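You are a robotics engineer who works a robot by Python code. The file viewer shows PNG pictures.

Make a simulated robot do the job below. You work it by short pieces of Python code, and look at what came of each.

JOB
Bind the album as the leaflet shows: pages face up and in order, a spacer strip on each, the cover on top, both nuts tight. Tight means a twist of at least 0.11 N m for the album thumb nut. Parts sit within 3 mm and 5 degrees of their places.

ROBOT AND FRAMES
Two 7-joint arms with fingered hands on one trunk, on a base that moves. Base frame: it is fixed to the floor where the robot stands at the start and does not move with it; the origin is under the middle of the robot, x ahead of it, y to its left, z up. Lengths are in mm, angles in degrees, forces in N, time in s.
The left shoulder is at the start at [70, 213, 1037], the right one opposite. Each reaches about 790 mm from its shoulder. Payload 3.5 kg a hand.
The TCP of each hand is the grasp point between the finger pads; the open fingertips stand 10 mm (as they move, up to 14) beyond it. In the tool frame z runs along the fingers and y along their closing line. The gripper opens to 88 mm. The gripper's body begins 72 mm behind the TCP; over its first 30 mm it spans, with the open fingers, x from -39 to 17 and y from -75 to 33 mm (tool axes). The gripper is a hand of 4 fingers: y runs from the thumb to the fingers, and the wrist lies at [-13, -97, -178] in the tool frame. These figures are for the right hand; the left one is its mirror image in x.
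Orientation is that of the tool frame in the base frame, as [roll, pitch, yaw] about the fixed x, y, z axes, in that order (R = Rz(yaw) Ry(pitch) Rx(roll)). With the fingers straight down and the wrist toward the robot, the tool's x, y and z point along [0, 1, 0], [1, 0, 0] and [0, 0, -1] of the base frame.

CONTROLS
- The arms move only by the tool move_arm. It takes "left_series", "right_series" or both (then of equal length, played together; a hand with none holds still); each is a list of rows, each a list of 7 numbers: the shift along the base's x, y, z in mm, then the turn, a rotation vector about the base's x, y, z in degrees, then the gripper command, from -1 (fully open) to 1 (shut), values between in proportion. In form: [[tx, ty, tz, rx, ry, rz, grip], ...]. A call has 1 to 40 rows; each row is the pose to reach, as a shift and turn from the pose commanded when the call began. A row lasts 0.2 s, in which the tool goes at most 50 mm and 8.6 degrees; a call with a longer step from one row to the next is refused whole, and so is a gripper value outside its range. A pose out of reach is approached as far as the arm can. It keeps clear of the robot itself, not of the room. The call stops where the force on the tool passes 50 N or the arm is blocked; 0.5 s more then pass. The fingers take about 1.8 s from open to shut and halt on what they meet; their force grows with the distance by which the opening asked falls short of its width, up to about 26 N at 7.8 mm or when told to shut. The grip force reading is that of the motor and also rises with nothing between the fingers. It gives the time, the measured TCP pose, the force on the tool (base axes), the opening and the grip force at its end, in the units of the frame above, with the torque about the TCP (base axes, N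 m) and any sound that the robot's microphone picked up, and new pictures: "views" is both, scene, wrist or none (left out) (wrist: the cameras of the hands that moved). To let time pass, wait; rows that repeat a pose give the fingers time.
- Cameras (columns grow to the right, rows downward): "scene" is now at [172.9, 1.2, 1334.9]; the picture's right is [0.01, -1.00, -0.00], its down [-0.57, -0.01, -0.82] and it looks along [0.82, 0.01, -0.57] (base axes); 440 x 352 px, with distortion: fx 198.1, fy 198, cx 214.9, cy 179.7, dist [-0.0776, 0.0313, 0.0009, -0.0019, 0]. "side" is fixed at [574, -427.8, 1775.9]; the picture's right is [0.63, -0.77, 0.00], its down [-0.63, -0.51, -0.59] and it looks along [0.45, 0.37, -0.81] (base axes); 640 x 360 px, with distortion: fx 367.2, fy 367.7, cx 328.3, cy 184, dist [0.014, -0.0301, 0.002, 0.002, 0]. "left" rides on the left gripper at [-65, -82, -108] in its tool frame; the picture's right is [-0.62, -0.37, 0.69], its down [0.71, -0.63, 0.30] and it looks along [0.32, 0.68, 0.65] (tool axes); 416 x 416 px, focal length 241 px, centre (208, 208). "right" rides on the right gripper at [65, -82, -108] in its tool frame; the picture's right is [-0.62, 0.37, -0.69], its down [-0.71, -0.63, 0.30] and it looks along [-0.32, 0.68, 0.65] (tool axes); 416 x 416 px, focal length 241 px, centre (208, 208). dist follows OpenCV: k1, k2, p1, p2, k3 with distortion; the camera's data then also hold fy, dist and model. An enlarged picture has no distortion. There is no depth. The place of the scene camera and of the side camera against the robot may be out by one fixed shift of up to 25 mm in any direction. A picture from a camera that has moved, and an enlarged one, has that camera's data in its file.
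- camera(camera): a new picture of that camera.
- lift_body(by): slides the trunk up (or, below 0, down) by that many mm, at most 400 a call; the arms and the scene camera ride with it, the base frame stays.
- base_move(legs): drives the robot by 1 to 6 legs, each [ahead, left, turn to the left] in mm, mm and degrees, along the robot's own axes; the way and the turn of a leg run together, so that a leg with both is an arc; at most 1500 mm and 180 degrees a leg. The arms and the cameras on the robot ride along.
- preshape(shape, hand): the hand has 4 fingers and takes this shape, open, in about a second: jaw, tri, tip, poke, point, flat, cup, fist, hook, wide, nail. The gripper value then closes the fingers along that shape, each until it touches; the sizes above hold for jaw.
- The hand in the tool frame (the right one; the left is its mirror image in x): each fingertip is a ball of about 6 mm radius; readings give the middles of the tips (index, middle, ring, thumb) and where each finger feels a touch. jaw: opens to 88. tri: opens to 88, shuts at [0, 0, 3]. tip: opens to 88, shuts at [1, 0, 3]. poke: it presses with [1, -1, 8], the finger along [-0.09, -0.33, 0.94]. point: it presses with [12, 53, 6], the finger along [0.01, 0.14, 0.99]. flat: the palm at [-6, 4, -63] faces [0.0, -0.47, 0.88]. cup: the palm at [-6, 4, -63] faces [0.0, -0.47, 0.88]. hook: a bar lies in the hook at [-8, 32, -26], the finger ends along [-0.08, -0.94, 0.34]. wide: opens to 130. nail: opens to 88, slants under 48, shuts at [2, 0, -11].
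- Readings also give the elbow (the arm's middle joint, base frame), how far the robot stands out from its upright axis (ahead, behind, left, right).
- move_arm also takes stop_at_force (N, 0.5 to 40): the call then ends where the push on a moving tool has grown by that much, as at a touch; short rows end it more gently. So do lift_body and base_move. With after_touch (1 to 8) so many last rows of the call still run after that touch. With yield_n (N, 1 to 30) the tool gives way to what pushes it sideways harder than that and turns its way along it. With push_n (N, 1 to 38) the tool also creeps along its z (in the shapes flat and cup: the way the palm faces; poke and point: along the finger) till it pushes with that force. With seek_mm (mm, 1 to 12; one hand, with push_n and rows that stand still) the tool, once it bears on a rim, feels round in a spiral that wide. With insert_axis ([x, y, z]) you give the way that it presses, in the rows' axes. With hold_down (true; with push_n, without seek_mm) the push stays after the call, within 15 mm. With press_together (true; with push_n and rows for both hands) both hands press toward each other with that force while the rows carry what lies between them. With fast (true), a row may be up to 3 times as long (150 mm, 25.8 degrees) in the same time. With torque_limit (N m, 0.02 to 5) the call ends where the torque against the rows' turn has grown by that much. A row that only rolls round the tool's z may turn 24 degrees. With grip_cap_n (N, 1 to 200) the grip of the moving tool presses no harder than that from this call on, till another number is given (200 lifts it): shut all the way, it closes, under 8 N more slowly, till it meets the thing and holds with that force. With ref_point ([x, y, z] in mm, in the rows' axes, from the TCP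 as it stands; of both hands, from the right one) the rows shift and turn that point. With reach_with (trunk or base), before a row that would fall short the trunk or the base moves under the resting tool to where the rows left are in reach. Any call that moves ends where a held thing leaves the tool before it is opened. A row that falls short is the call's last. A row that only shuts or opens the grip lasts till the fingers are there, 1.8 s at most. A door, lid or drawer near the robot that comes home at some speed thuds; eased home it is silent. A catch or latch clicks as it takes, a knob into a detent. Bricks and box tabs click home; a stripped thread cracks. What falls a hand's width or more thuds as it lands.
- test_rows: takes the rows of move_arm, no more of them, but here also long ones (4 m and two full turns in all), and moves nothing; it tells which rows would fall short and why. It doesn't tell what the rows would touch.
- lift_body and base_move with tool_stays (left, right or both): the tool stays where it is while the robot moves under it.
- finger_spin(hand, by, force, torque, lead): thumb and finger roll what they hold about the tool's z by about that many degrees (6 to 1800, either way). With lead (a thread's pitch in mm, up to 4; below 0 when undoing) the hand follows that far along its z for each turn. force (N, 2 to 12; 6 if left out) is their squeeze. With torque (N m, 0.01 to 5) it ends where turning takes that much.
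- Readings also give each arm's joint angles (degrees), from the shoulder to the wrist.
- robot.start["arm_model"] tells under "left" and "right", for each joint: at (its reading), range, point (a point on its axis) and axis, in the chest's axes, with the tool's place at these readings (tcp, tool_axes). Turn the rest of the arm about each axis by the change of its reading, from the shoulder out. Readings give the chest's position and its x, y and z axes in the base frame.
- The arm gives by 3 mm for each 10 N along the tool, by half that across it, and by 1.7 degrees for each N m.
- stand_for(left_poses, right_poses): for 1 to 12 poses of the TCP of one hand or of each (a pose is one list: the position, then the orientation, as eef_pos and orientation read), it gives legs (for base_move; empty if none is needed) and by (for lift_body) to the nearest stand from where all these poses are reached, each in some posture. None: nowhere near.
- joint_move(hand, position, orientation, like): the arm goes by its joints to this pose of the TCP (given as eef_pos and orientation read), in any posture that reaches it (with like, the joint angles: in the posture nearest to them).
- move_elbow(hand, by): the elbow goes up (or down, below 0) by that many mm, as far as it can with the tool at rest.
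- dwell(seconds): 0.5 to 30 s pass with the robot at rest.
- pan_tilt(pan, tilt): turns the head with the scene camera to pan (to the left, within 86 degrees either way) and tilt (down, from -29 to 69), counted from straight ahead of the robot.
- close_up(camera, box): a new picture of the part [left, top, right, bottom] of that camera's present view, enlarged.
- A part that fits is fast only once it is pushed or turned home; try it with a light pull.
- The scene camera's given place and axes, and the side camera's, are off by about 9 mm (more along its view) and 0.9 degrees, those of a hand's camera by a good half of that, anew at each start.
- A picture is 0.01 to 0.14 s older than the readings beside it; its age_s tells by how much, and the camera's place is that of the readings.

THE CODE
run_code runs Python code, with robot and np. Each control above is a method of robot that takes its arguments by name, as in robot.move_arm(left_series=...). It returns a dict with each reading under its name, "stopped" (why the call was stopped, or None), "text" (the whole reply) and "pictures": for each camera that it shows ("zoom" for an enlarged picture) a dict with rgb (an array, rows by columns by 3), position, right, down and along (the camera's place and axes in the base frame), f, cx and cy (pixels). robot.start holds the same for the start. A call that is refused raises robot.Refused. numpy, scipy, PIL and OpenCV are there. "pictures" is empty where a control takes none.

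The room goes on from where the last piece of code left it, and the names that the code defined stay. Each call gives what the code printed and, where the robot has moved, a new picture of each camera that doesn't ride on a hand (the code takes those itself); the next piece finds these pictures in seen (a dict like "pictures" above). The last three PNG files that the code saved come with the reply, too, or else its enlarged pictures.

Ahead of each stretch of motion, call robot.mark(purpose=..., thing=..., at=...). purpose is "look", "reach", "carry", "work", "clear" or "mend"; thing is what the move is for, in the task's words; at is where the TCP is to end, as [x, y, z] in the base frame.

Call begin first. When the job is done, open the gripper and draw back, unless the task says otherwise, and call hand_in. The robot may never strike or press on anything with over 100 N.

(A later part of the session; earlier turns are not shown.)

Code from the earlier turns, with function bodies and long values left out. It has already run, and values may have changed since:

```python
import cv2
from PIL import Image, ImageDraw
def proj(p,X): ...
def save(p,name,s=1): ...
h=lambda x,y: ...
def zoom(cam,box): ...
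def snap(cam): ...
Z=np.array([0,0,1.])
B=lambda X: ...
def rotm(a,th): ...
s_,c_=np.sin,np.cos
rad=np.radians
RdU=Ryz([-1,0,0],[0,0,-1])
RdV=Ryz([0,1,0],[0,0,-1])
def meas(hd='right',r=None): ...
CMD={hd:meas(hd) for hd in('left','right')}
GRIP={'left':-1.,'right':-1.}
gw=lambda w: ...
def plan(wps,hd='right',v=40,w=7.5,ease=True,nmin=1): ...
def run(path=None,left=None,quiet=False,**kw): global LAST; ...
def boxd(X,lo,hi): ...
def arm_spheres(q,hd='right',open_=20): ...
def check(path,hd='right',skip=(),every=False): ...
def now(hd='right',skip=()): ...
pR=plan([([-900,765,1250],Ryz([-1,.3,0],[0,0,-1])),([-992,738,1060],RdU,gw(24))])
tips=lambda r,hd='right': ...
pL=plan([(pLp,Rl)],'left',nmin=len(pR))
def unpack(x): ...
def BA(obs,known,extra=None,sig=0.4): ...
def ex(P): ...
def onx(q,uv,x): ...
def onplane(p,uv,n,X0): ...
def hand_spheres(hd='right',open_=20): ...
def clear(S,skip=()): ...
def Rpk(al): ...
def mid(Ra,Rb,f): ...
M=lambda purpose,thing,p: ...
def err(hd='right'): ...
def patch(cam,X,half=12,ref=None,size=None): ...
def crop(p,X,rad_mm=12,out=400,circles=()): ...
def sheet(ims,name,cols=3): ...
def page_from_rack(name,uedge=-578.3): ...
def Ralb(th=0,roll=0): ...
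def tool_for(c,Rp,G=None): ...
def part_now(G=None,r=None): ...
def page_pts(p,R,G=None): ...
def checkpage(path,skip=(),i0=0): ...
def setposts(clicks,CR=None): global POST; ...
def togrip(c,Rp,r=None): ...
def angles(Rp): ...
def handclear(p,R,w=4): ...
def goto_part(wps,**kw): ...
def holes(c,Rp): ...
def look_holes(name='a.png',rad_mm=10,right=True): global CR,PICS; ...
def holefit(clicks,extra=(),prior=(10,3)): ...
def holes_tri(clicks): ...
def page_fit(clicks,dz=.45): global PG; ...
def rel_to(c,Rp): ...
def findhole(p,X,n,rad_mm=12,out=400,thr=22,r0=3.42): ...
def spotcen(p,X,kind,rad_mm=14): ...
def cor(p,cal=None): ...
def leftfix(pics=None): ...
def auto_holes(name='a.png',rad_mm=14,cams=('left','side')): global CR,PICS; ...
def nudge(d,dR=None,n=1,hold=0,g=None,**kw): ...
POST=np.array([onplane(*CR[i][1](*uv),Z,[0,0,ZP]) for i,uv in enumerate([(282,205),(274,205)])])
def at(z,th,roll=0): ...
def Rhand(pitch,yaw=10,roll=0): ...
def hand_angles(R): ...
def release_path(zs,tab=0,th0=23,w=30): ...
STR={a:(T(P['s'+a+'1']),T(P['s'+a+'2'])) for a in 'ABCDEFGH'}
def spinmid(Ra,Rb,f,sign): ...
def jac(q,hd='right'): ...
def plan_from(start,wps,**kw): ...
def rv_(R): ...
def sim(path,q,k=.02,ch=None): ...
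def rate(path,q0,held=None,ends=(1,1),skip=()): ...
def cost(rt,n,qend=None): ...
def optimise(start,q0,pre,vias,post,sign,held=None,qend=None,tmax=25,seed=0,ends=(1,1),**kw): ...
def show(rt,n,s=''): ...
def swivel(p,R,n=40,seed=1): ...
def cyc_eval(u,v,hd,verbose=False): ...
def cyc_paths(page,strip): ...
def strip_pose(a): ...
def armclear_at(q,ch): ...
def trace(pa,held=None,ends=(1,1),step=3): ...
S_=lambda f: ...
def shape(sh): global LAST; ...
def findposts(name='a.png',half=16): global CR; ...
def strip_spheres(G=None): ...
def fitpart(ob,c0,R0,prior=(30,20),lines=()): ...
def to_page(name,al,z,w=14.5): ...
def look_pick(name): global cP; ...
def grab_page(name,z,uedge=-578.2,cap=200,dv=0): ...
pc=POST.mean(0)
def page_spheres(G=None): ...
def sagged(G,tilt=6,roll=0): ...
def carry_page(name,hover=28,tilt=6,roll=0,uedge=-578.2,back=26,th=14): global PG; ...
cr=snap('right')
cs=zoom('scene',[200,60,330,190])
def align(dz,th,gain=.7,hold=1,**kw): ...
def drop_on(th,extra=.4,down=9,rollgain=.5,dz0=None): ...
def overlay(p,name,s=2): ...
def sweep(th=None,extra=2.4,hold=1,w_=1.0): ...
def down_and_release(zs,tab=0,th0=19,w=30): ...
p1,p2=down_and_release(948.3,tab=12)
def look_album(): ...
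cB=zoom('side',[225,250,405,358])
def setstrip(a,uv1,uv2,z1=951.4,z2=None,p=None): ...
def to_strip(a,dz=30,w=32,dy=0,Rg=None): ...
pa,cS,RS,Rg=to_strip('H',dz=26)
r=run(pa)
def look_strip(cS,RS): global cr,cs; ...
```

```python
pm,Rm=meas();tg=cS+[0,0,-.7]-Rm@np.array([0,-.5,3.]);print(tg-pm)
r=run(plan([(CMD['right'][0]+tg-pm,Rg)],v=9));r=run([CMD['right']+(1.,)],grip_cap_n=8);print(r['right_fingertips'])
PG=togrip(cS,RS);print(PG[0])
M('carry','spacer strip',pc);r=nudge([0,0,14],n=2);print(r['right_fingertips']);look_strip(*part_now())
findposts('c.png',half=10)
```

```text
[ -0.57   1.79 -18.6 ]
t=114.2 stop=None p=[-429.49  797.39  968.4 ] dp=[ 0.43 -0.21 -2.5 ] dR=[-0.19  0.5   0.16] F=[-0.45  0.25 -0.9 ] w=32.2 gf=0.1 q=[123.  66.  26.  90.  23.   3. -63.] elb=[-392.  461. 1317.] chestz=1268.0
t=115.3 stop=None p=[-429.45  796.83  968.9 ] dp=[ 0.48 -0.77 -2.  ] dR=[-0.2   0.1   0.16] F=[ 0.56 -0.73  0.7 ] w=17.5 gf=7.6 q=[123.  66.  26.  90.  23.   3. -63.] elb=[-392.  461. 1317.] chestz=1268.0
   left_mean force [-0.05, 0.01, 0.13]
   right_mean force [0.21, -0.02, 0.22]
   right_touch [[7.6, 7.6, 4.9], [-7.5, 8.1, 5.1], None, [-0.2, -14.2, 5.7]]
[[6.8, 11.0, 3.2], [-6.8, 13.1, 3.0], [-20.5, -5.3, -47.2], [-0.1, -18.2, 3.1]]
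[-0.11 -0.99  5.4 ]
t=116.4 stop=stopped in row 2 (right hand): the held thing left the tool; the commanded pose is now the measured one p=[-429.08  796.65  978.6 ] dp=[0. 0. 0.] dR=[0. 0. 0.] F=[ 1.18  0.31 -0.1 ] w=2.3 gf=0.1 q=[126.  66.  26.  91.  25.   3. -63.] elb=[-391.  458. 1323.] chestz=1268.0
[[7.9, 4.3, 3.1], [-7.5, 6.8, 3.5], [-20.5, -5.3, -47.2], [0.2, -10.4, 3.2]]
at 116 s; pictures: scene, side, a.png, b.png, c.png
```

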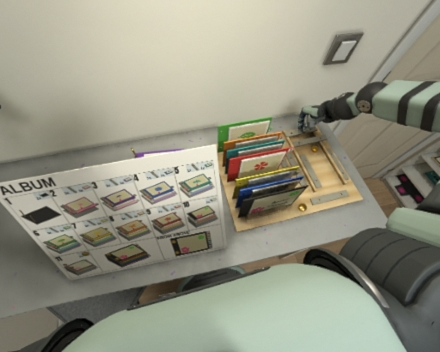

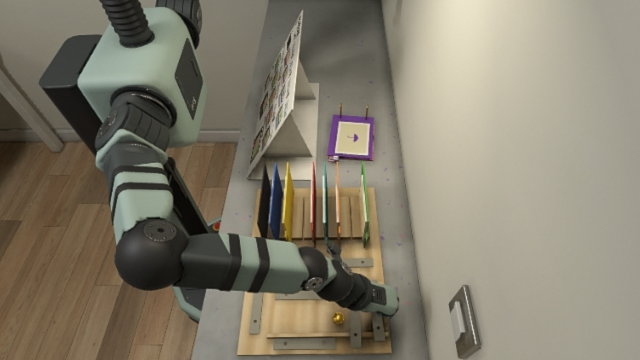

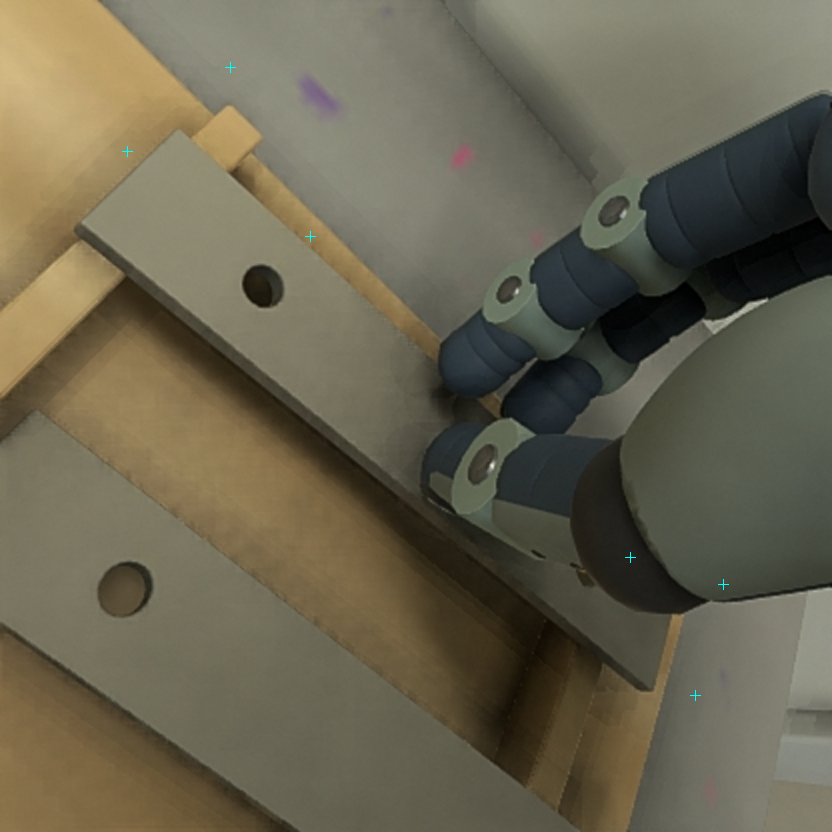

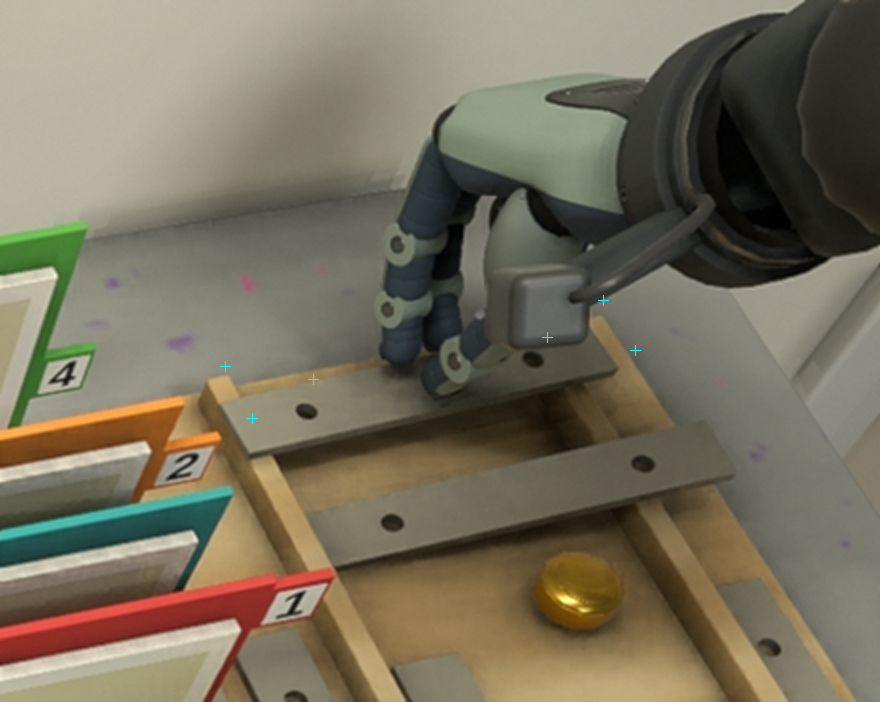

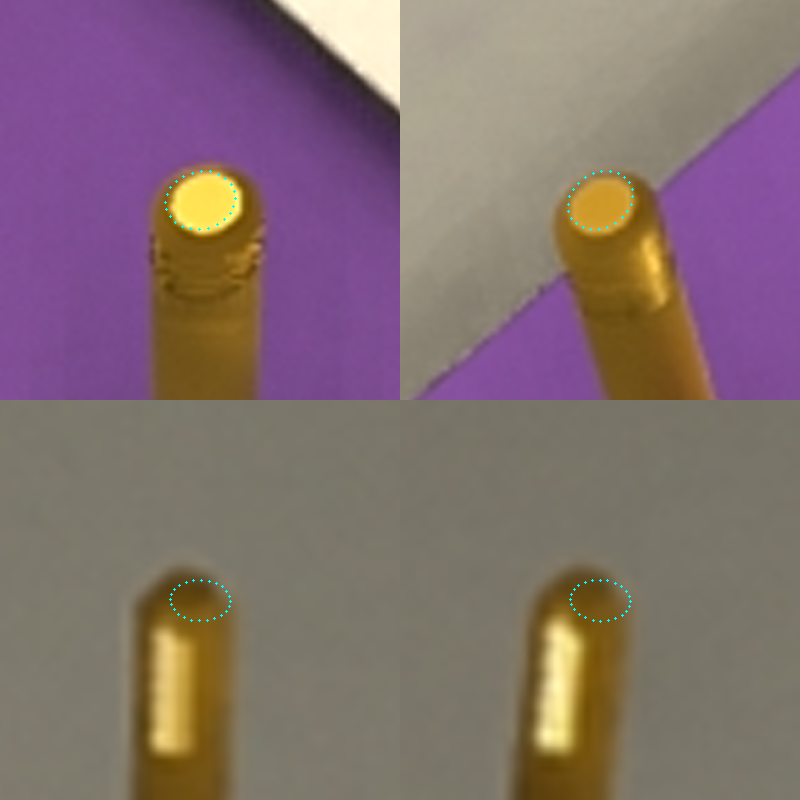

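```python
setposts([(205,203),(201,206),(184,190),(182,190)]);pc=POST.mean(0)
a=onplane(cr,h(263,286),Z,[0,0,963.5]);b1=onplane(cs,h(306,410),Z,[0,0,963.5]);b2=onplane(cs,h(532,359),Z,[0,0,963.5]);print(a,b1,b2)
STR['H']=(b1+(a-b1)*.5,b2+(a-b1)*.5);cS,RS=strip_pose('H');Rg=RS@RdU
M('mend','spacer strip',cS+[0,0,1])
p0,R0=CMD['right'];tg=cS+[0,0,-2.0]-Rg@np.array([0,-1.5,3.]);print(tg,p0)
r=run([(p0,R0,gw(32))]+plan([(tg+[0,0,1.5],Rg,gw(32))],v=7,ease=False)[:0])
r=run(plan([(tg+[0,0,1.0],Rg)],v=8,ease=False));r=run([CMD['right']+(1.,)],grip_cap_n=8);print(r['right_fingertips'])
PG=togrip(cS,RS);print(PG[0]);look_strip(*part_now())
```

```text
[-1029.88   736.41  1010.4 ] [-1030.01   736.07  1011.02] [0.2, 0.2]
[-1022.07   816.38  1010.4 ] [-1022.18   815.93  1010.9 ] [0.2, 0.2]
[[-1029.88   736.41  1010.4 ]
 [-1022.07   816.38  1010.4 ]] 80.34973203796146
[-467.75  790.54  963.5 ] [-469.53  792.32  963.5 ] [-389.68  795.33  963.5 ]
[-428.77  794.43  964.5 ] [-429.08  796.65  978.6 ]
t=117.5 stop=None p=[-428.59  796.76  978.6 ] dp=[0.49 0.11 0.  ] dR=[0. 0. 0.] F=[ 0.16  0.65 -0.3 ] w=29.9 gf=0.1 q=[126.  66.  26.  91.  25.   3. -63.] elb=[-391.  458. 1323.] chestz=1268.0
   left_mean force [0.03, -0.14, 0.03]
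   right_mean force [0.1, 0.22, -0.21]
t=118.3 stop=None p=[-427.68  794.42  965.5 ] dp=[ 1.09 -0.01  0.  ] dR=[-0.1   0.1   0.15] F=[ 0.83 -0.57  1.  ] w=29.9 gf=0.1 q=[123.  66.  25.  90.  22.   1. -67.] elb=[-390.  462. 1316.] chestz=1268.0
t=119.4 stop=None p=[-427.9   794.48  965.7 ] dp=[0.87 0.05 0.2 ] dR=[-0.1   0.1   0.15] F=[ 0.35 -0.82  0.4 ] w=16.1 gf=8.2 q=[123.  66.  25.  90.  22.   1. -67.] elb=[-390.  460. 1317.] chestz=1268.0
   left_mean force [0.11, 0.0, 0.05]
   right_mean force [0.21, -0.14, 0.18]
   right_touch [[6.7, 9.7, 4.1], [-8.6, 11.2, 3.2], None, [0.0, -11.6, 3.6]]
[[8.0, 14.1, 4.1], [-7.1, 14.8, 3.4], [-21.7, -5.3, -48.2], [0.0, -16.0, 2.8]]
[ 0.87 -1.51  2.2 ]
at 119 s; pictures: scene, side, a.png, b.png
```

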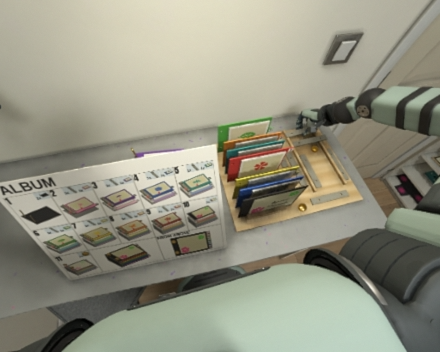

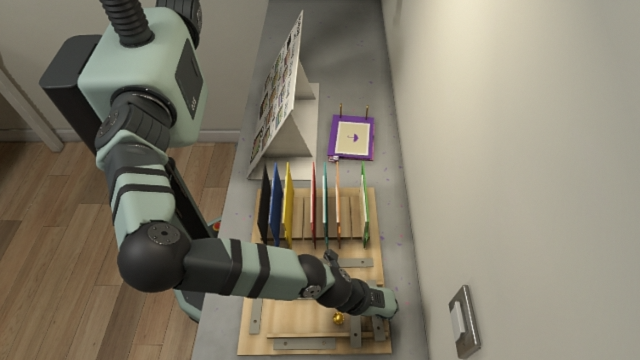

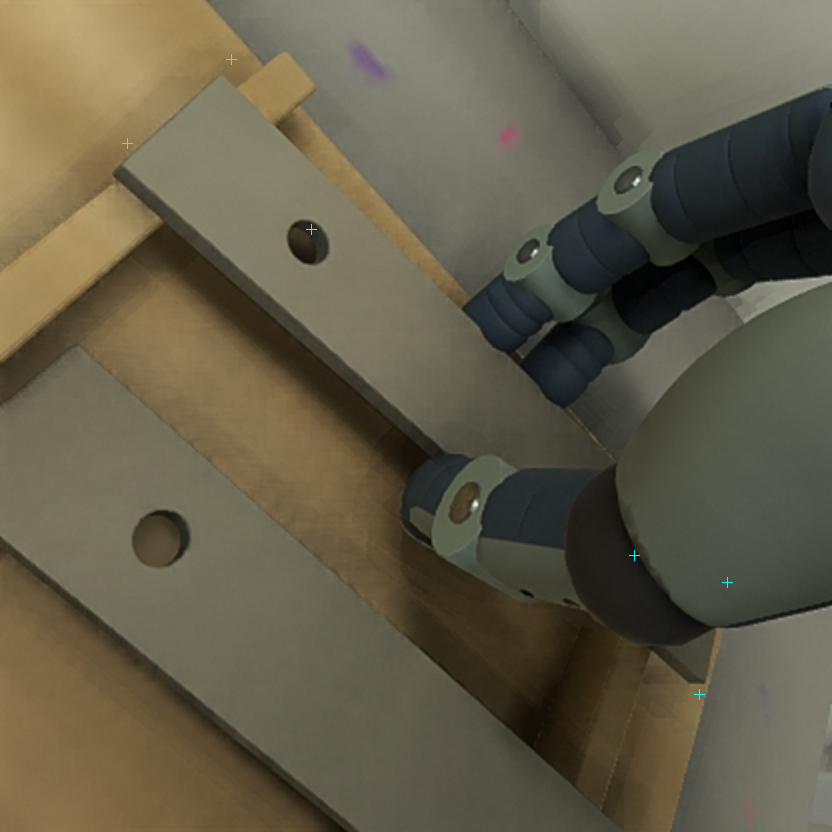

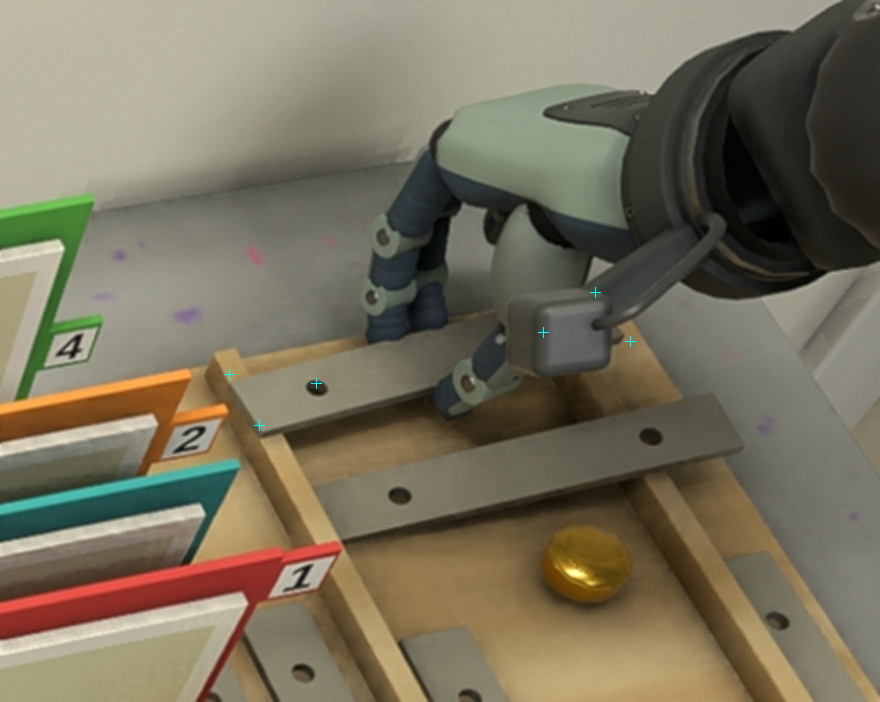

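```python
M('carry','spacer strip',pc);p0,R0=CMD['right'];r=run(plan([(p0+[0,0,8],R0),(p0+[-3,0,30],R0)],v=10,ease=False));print(r['right_fingertips']);look_strip(*part_now())
```

```text
t=120.7 stop=None p=[-430.71  795.02  995.7 ] dp=[1.06 0.59 0.2 ] dR=[-0.    0.1   0.15] F=[ 0.05 -0.56 -0.1 ] w=14.2 gf=8.6 q=[130.  67.  24.  92.  27.   0. -66.] elb=[-390.  452. 1327.] chestz=1268.1
   right_touch [[8.1, 9.4, 4.1], [-7.4, 11.5, 2.8], None, [-0.3, -12.1, 3.3]]
[[8.0, 14.1, 4.1], [-7.1, 14.8, 3.4], [-20.9, -5.1, -55.2], [0.0, -16.0, 2.8]]
at 121 s; pictures: scene, side, a.png, b.png
```

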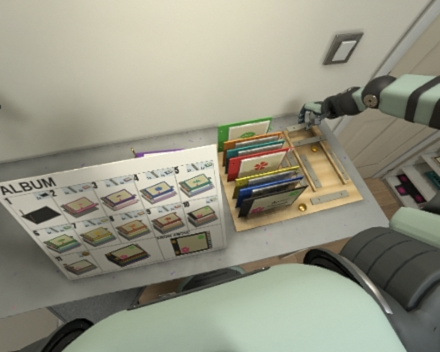

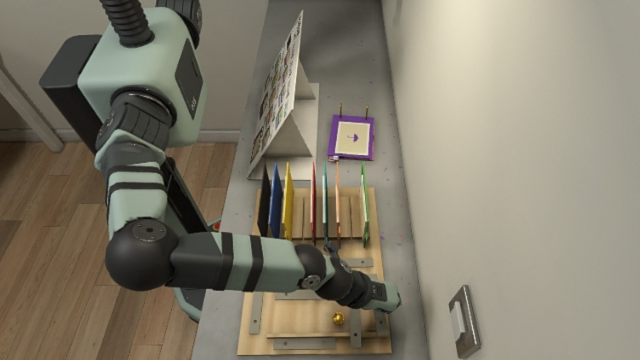

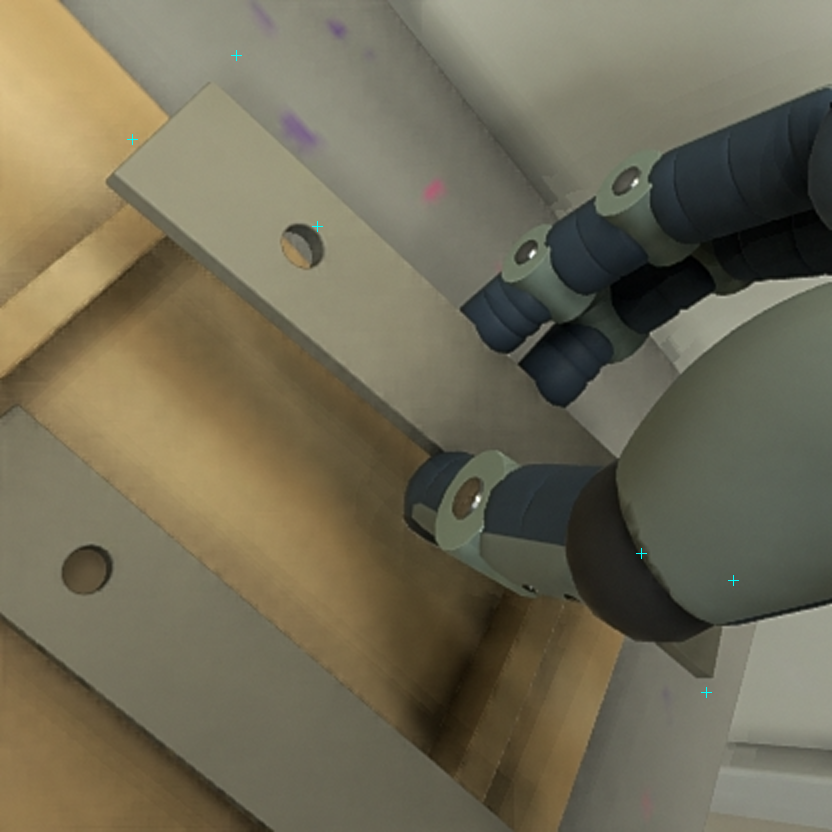

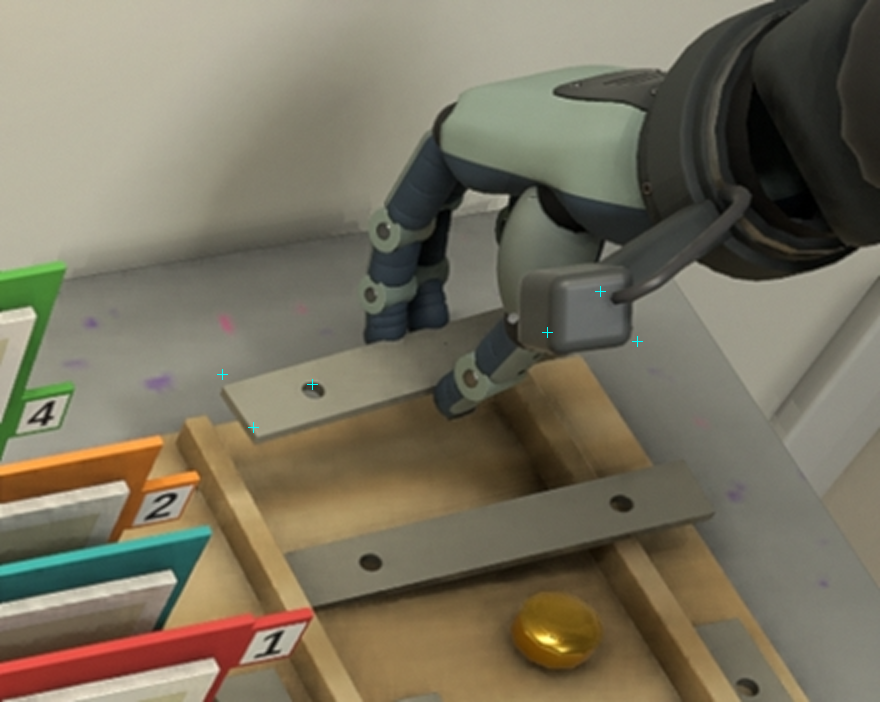

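```python
import inspect
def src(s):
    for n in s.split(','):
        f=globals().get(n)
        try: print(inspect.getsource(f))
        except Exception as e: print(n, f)
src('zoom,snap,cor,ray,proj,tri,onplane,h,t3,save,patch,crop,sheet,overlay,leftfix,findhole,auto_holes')
```

```text
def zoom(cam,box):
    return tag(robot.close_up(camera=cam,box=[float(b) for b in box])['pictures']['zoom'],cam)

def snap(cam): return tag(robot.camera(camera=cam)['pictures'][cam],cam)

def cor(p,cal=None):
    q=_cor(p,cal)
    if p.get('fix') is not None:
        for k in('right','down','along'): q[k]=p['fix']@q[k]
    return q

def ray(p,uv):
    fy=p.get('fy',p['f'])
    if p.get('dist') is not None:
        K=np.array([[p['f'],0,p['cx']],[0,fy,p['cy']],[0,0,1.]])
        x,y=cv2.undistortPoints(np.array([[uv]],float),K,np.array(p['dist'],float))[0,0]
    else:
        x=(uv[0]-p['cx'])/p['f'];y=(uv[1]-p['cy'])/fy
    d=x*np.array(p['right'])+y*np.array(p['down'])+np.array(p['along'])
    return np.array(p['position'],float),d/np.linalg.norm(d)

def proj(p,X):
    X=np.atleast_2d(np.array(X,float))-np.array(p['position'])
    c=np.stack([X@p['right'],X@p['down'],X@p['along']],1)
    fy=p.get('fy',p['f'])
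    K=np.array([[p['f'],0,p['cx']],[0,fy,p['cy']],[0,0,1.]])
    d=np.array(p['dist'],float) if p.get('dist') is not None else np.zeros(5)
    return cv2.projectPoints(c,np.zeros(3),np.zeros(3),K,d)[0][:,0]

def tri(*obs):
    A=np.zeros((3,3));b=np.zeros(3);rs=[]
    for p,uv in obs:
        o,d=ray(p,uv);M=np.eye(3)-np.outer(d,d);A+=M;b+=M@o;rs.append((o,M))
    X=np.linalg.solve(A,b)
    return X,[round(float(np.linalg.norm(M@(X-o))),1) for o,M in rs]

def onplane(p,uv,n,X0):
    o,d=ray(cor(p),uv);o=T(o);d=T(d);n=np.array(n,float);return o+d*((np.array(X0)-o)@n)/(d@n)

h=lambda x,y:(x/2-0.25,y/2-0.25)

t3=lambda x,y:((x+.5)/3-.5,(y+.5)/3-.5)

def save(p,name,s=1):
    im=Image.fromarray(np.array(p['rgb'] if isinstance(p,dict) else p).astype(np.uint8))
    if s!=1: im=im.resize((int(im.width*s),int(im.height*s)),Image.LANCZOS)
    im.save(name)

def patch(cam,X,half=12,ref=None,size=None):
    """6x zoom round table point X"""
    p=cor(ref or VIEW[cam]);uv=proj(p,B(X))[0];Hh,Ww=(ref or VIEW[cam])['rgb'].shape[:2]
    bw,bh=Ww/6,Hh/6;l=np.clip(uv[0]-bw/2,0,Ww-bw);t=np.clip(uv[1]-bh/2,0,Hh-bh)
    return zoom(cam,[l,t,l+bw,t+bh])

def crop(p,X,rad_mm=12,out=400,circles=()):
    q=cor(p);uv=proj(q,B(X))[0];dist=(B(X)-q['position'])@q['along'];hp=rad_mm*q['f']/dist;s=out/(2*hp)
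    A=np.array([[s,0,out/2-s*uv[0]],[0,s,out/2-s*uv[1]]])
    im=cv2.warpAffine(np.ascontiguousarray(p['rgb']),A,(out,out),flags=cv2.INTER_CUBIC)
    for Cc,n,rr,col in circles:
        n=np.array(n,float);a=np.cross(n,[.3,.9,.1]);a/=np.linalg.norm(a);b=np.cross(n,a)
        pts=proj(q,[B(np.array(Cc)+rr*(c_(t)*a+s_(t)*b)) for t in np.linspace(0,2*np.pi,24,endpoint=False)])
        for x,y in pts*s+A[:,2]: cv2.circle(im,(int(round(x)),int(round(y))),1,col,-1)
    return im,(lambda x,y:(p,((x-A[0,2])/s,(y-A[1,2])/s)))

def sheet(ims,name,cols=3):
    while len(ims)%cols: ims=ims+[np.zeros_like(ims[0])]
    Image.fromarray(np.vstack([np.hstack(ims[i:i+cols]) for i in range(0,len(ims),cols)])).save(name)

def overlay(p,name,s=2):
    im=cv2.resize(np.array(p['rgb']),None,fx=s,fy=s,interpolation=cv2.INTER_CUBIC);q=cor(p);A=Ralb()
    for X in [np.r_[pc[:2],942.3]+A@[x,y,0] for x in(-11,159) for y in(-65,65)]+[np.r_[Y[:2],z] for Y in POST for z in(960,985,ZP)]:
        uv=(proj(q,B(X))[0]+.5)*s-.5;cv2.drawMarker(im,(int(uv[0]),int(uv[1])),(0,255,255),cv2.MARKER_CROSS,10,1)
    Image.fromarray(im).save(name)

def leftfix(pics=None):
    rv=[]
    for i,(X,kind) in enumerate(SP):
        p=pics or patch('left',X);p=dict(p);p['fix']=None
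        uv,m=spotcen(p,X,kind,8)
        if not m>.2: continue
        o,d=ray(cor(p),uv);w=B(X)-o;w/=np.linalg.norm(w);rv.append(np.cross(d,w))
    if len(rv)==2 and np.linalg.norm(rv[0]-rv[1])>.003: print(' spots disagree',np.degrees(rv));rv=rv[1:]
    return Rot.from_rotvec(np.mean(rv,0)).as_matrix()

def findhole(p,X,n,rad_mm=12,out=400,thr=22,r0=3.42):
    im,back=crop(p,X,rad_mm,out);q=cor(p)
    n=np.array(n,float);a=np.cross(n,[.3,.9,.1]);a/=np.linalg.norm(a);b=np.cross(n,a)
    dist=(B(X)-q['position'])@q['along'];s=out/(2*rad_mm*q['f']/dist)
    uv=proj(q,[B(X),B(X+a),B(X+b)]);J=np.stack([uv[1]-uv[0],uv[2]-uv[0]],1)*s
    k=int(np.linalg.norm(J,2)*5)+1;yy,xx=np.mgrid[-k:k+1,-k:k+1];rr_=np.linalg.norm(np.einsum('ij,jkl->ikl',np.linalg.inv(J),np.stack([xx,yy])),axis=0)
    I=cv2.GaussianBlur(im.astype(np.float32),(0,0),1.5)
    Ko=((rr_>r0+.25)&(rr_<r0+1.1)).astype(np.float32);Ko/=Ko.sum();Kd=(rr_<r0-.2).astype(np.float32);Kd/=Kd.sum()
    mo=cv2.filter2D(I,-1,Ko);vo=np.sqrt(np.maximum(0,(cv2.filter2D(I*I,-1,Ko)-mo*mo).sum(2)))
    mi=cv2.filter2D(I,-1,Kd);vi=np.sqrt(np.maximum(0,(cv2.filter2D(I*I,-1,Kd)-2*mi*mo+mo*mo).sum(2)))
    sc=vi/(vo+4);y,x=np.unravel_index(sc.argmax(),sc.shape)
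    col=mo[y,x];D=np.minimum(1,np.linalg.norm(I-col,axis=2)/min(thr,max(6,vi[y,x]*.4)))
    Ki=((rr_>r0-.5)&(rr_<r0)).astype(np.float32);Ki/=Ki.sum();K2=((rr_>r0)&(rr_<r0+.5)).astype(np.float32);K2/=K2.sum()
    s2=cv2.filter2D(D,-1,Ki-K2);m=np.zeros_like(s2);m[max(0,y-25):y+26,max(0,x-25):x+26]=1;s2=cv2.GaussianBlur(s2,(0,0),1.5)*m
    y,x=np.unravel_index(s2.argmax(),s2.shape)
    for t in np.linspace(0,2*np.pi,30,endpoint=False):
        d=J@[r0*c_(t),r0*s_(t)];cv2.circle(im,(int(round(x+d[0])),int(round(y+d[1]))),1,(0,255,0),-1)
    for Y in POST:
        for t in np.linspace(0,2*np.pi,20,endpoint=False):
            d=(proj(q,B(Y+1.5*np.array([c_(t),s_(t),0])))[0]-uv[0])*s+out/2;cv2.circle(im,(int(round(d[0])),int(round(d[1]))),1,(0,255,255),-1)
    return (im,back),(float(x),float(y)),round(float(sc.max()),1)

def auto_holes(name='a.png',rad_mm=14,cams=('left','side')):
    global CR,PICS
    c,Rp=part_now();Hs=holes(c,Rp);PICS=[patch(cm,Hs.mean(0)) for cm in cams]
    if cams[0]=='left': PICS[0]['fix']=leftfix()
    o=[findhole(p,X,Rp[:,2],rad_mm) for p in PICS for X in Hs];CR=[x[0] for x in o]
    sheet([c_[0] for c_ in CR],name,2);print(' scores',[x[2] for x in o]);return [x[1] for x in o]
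at 121 s; pictures: none, as the robot has not moved
```

```python
c0,R0=part_now()
ob=[(cr,h(302,246),(0,-40,0)),(cr,h(210,83),(-11,-64,0),.5),(cr,h(107,179),(11,-64,0),.5),(cr,h(712,677),(11,64,-3),1.),(cs,h(313,389),(0,-40,0),.5),(cs,h(222,386),(-11,-64,0),.7),(cs,h(256,438),(11,-64,0),.7)]
c,Rp=fitpart(ob,c0,R0)
G=togrip(c,Rp);print(c,Rp,G)
def over_part(p,c,Rp,name,s=2,pts=None):
    im=cv2.resize(np.array(p['rgb']),None,fx=s,fy=s,interpolation=cv2.INTER_CUBIC)
    for X in pts or [(0,-40,0),(0,40,0),(11,64,0),(11,-64,0),(-11,64,0),(-11,-64,0)]:
        uv=(proj(cor(p),B(c+Rp@X))[0]+.5)*s-.5;cv2.drawMarker(im,(int(uv[0]),int(uv[1])),(0,255,255),cv2.MARKER_CROSS,10,1)
    Image.fromarray(im).save(name)
over_part(cr,c,Rp,'a.png');over_part(cs,c,Rp,'b.png')
save(snap('side'),'c.png',2)
```

```text
fit res [0.7 0.8 1.  0.2 1.7 1.6 1.8] []
[-431.4   793.17  993.58] [[ 0.08  0.99 -0.06]
 [-1.    0.08 -0.03]
 [-0.02  0.06  1.  ]] (array([ 0.75, -1.82,  2.12]), array([[-0.04, -1.  ,  0.06],
       [-1.  ,  0.04, -0.02],
       [ 0.02, -0.06, -1.  ]]))
at 121 s; pictures: a.png, b.png, c.png
```

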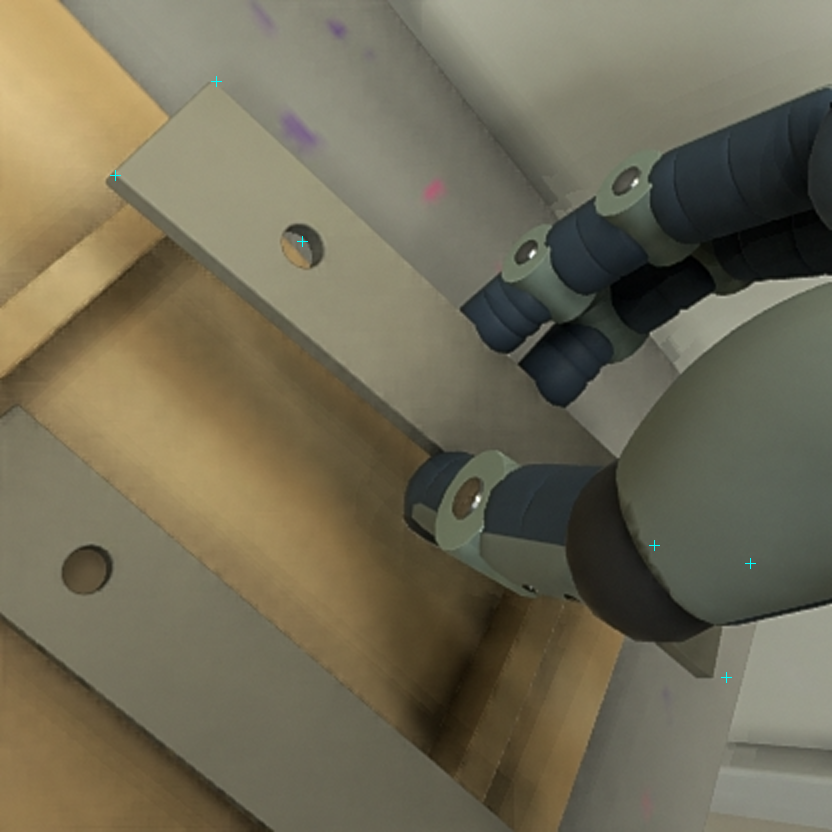

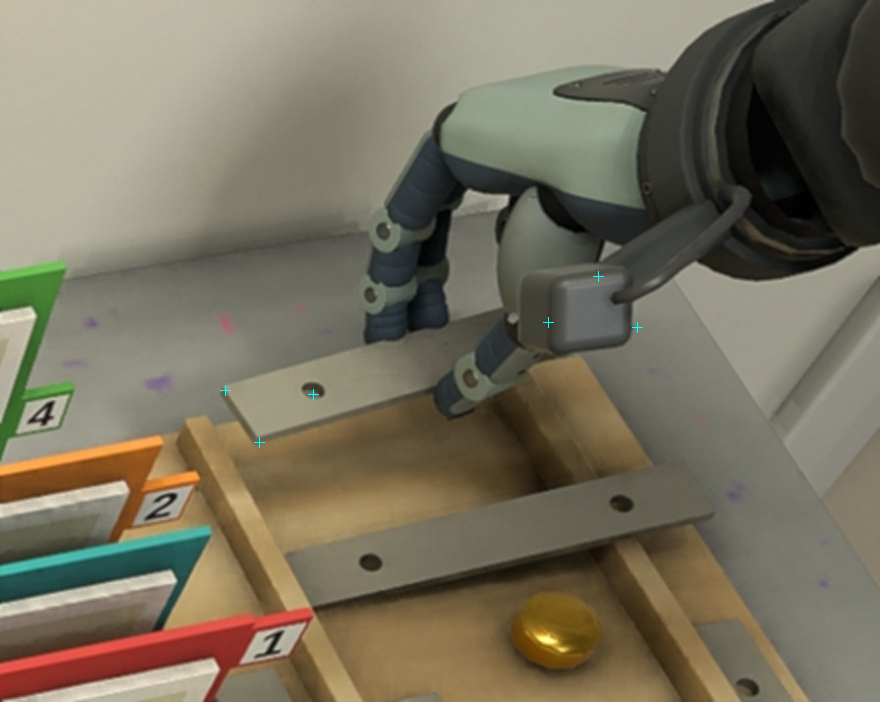

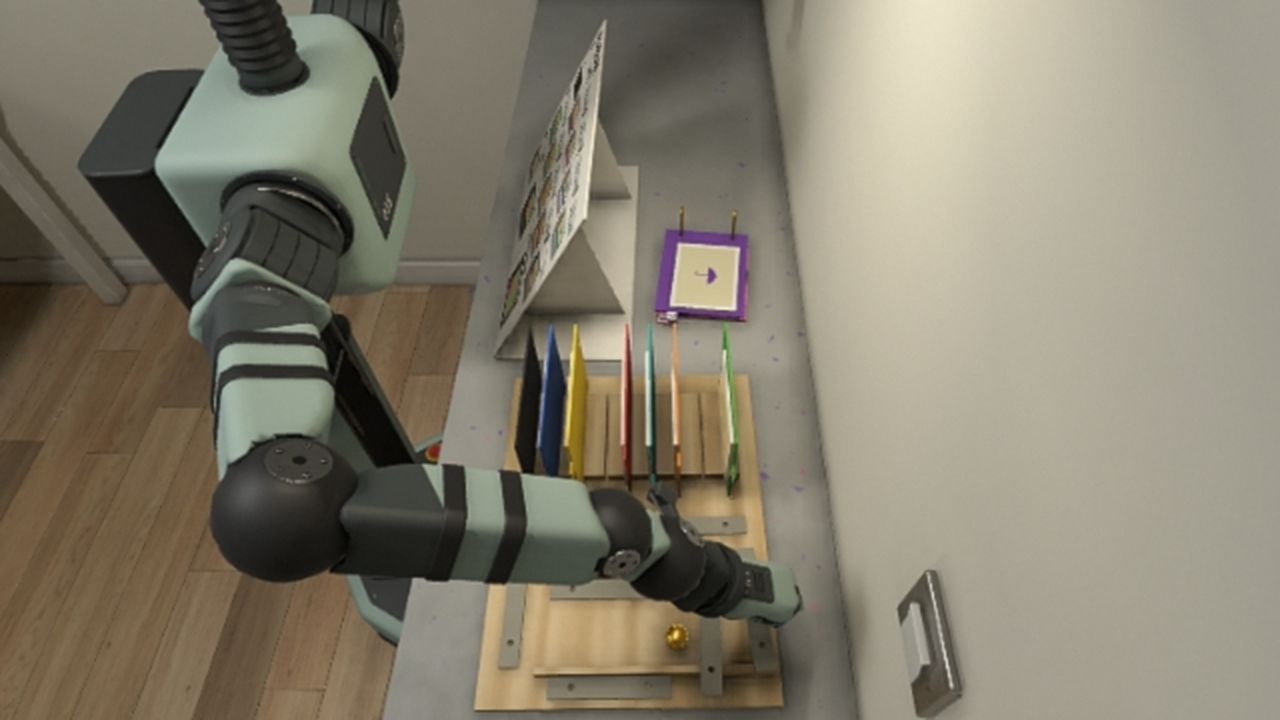

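```python
PG=G
def strip_carry(hov=11,via=None):
    p0,R0=CMD['right'];end=tool_for(pc+[0,0,hov],Ralb());Re=end[1]
    f=lambda x:mid(R0,Re,x)
    ws=[(p0+[0,0,45],f(.03)),(via or [-500,(p0[1]+770)/2,1105],f(.25)),([-660,770,1122],f(.55)),([-860,775,1108],f(.85)),(end[0]+[22,0,35],Re),end]
    pa=plan(ws,v=44,w=8);trace(pa,strip_spheres());return pa
pa=strip_carry()
print(hand_angles(pa[-1][1]),pa[-1])
```

```text
18 rows; margin 13.0 err 0 step 9 {'wall': 66, 'leaf': 51, 'rib': 70, 'rack': 22, 'board': 82, 'table': 88, 'switch': 60} end q [105. -10.  49.  58.  14. -35. -70.]
    [-432.  794. 1018.] [134.  67.  24.  92.  30.  -1. -67.]
    [-505.  782. 1106.] [147.  63.  26.  99.  39. -15. -74.]
    [-631.  771. 1121.] [142.  52.  34. 106.  33. -19. -72.]
    [-758.  772. 1118.] [132.  36.  43. 102.  25. -22. -69.]
    [-884.  776. 1104.] [122.  16.  50.  89.  20. -28. -69.]
    [-1004.   778.  1060.] [111.  -5.  51.  65.  16. -35. -70.]
  test: every row is in reach
(np.float64(86.10449596847666), np.float64(107.70398190983023), np.float64(69.95022208804501)) (array([-1027.71,   777.53,  1023.42]), array([[-0.14, -0.99,  0.01],
       [-0.99,  0.14, -0.07],
       [ 0.06, -0.02, -1.  ]]), np.float64(1.0))
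at 121 s; pictures: scene, side
```

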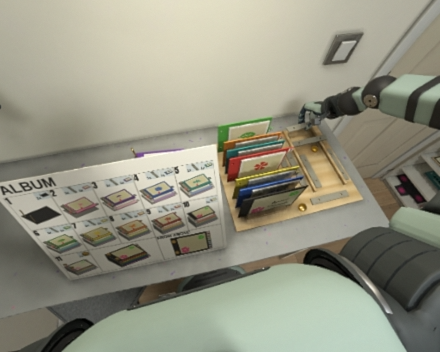

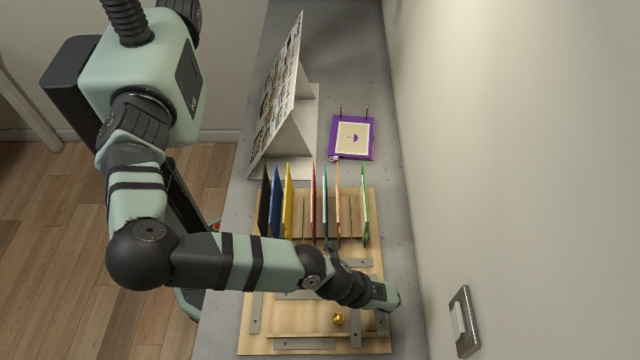

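```python
M('carry','spacer strip',np.r_[pc[:2],958])
r=run(pa)
def look_held(s=2):
    global pL,pS,pR
    c,Rp=part_now();pL=patch('left',c);pL['fix']=leftfix();pS=patch('side',c);pR=zoom('right',[60,140,290,370])
    over_part(pL,c,Rp,'a.png');over_part(pS,c,Rp,'b.png');over_part(pR,c,Rp,'c.png');print(c-pc,angles(Rp))
look_held()
```

```text
t=125.4 stop=None p=[-1026.53   777.79  1026.2 ] dp=[1.17 0.26 2.78] dR=[ 0.05 -0.07 -0.12] F=[-0.66  0.3   0.  ] w=14.6 gf=7.3 q=[106.  -9.  50.  60.  15. -34. -71.] elb=[-730.  609. 1329.] chestz=1267.6
   right_touch [[7.6, 9.6, 4.4], [-6.9, 9.7, 3.3], None, [1.4, -12.3, 3.2]]
[ 1.17  0.26 13.78] roll 0.1 tilt 0.1 yaw -0.1
at 125 s; pictures: scene, side, a.png, b.png, c.png
```

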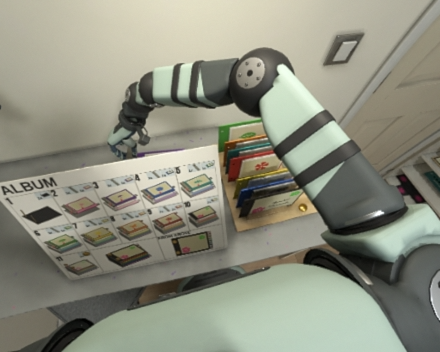

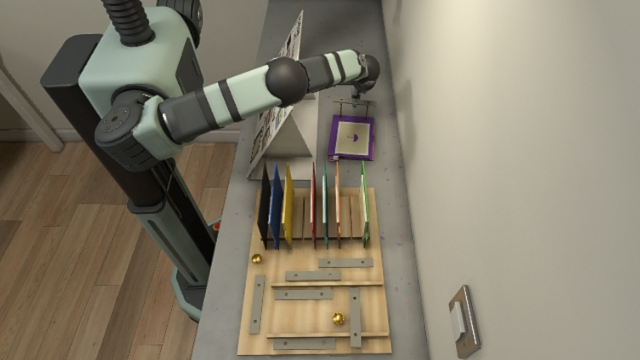

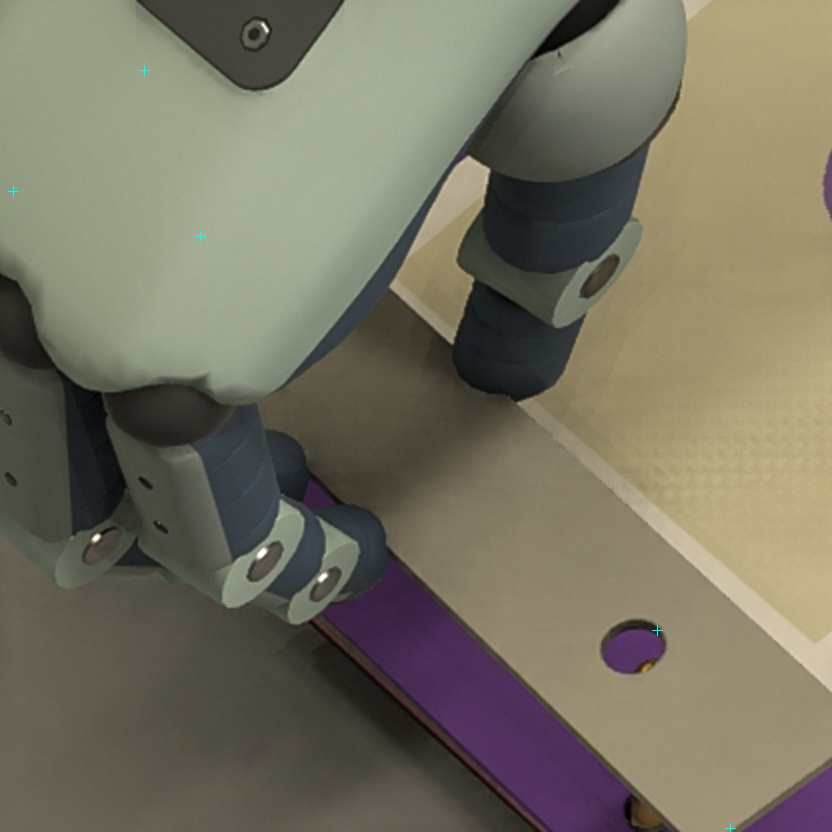

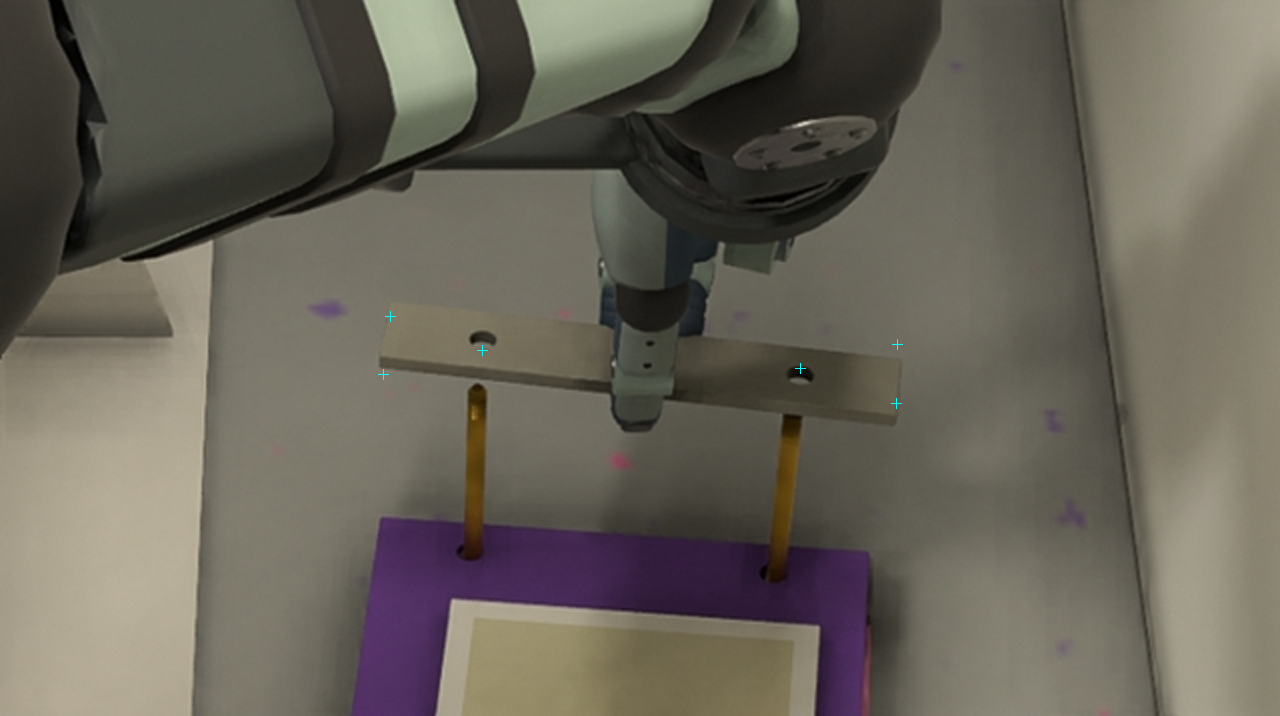

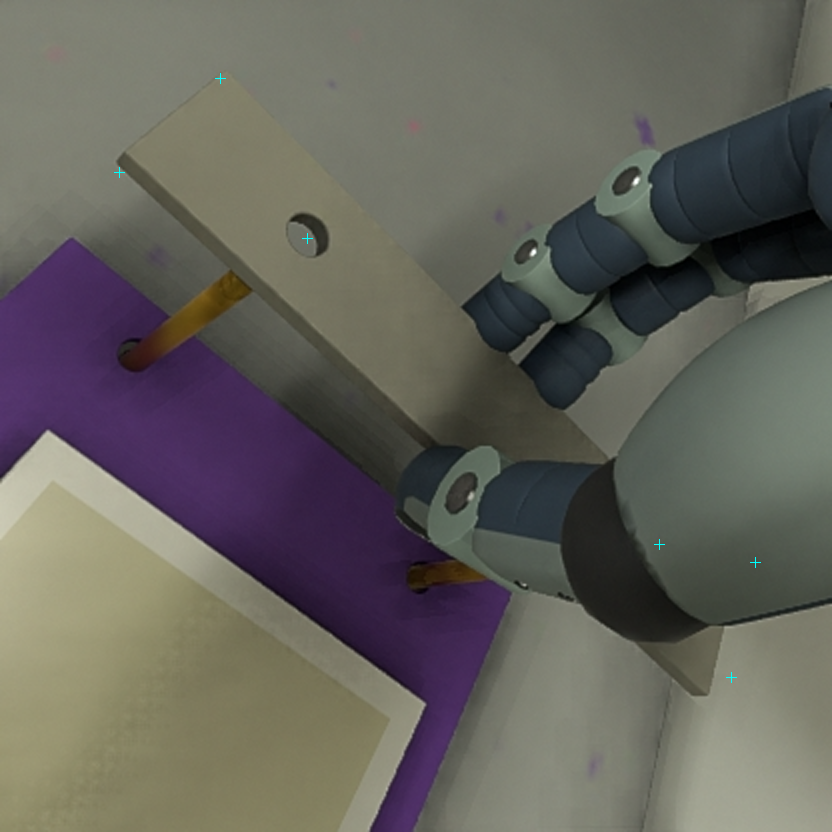

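```python
c0,R0=part_now()
ob=[(pL,h(633,646),(0,-40,0)),(pS,h(483,340),(0,-40,0)),(pS,h(799,376),(0,40,0)),(pS,h(380,359),(11,-64,0),.7),(pS,h(897,416),(11,64,0),.7),(pS,h(392,303),(-11,-64,0),.7),(pS,h(902,359),(-11,64,0),.7),
    (pR,h(307,235),(0,-40,0),.8)]
ln=[(pL,h(560,437),(11,0,0),(0,1,0),.3),(pL,h(760,630),(11,0,0),(0,1,0),.3),(pL,h(400,291),(11,0,0),(0,1,0),.3),(pL,h(400,556),(-11,0,0),(0,1,0),.3),(pL,h(620,768),(-11,0,0),(0,1,0),.3)]
c,Rp=fitpart(ob,c0,R0,lines=ln);print(c-pc,angles(Rp),holes(c,Rp)-POST,togrip(c,Rp))
def over2(p,c,Rp,name):
    im=cv2.resize(np.array(p['rgb']),None,fx=2,fy=2,interpolation=cv2.INTER_CUBIC);q=cor(p)
    def dot(X,col):
        uv=(proj(q,B(X))[0]+.5)*2-.5;cv2.circle(im,(int(round(uv[0])),int(round(uv[1]))),1,col,-1)
    for t in np.linspace(0,2*np.pi,20,endpoint=False):
        e=np.array([c_(t),s_(t),0])
        for y in(-40,40): dot(c+Rp@([0,y,0]+3.4*e),(0,255,0))
        for Y in POST: dot(Y+1.5*e,(0,255,255))
    for y in np.linspace(-64,64,33):
        for x in(-11,11): dot(c+Rp@[x,y,0],(0,255,0))
    for Y in POST:
        for z in np.arange(955,1005,4): dot(np.r_[Y[:2],z],(0,255,255))
    Image.fromarray(im).save(name)
for p_,n_ in((pL,'a.png'),(pS,'b.png'),(pR,'c.png')): over2(p_,c,Rp,n_)
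```

```text
fit res [0.2 0.3 0.2 0.8 1.  0.6 1.1 2.4] [-0.2  0.4  0.   0.1 -0.3]
[ 0.1   0.37 13.13] roll -1.5 tilt 0.6 yaw -2.9 [[-1.93  0.82 14.19]
 [ 2.12 -0.07 12.07]] (array([ 0.75, -0.73,  2.74]), array([[ 0.01, -1.  ,  0.04],
       [-1.  , -0.01, -0.01],
       [ 0.01, -0.04, -1.  ]]))
at 125 s; pictures: a.png, b.png, c.png
```

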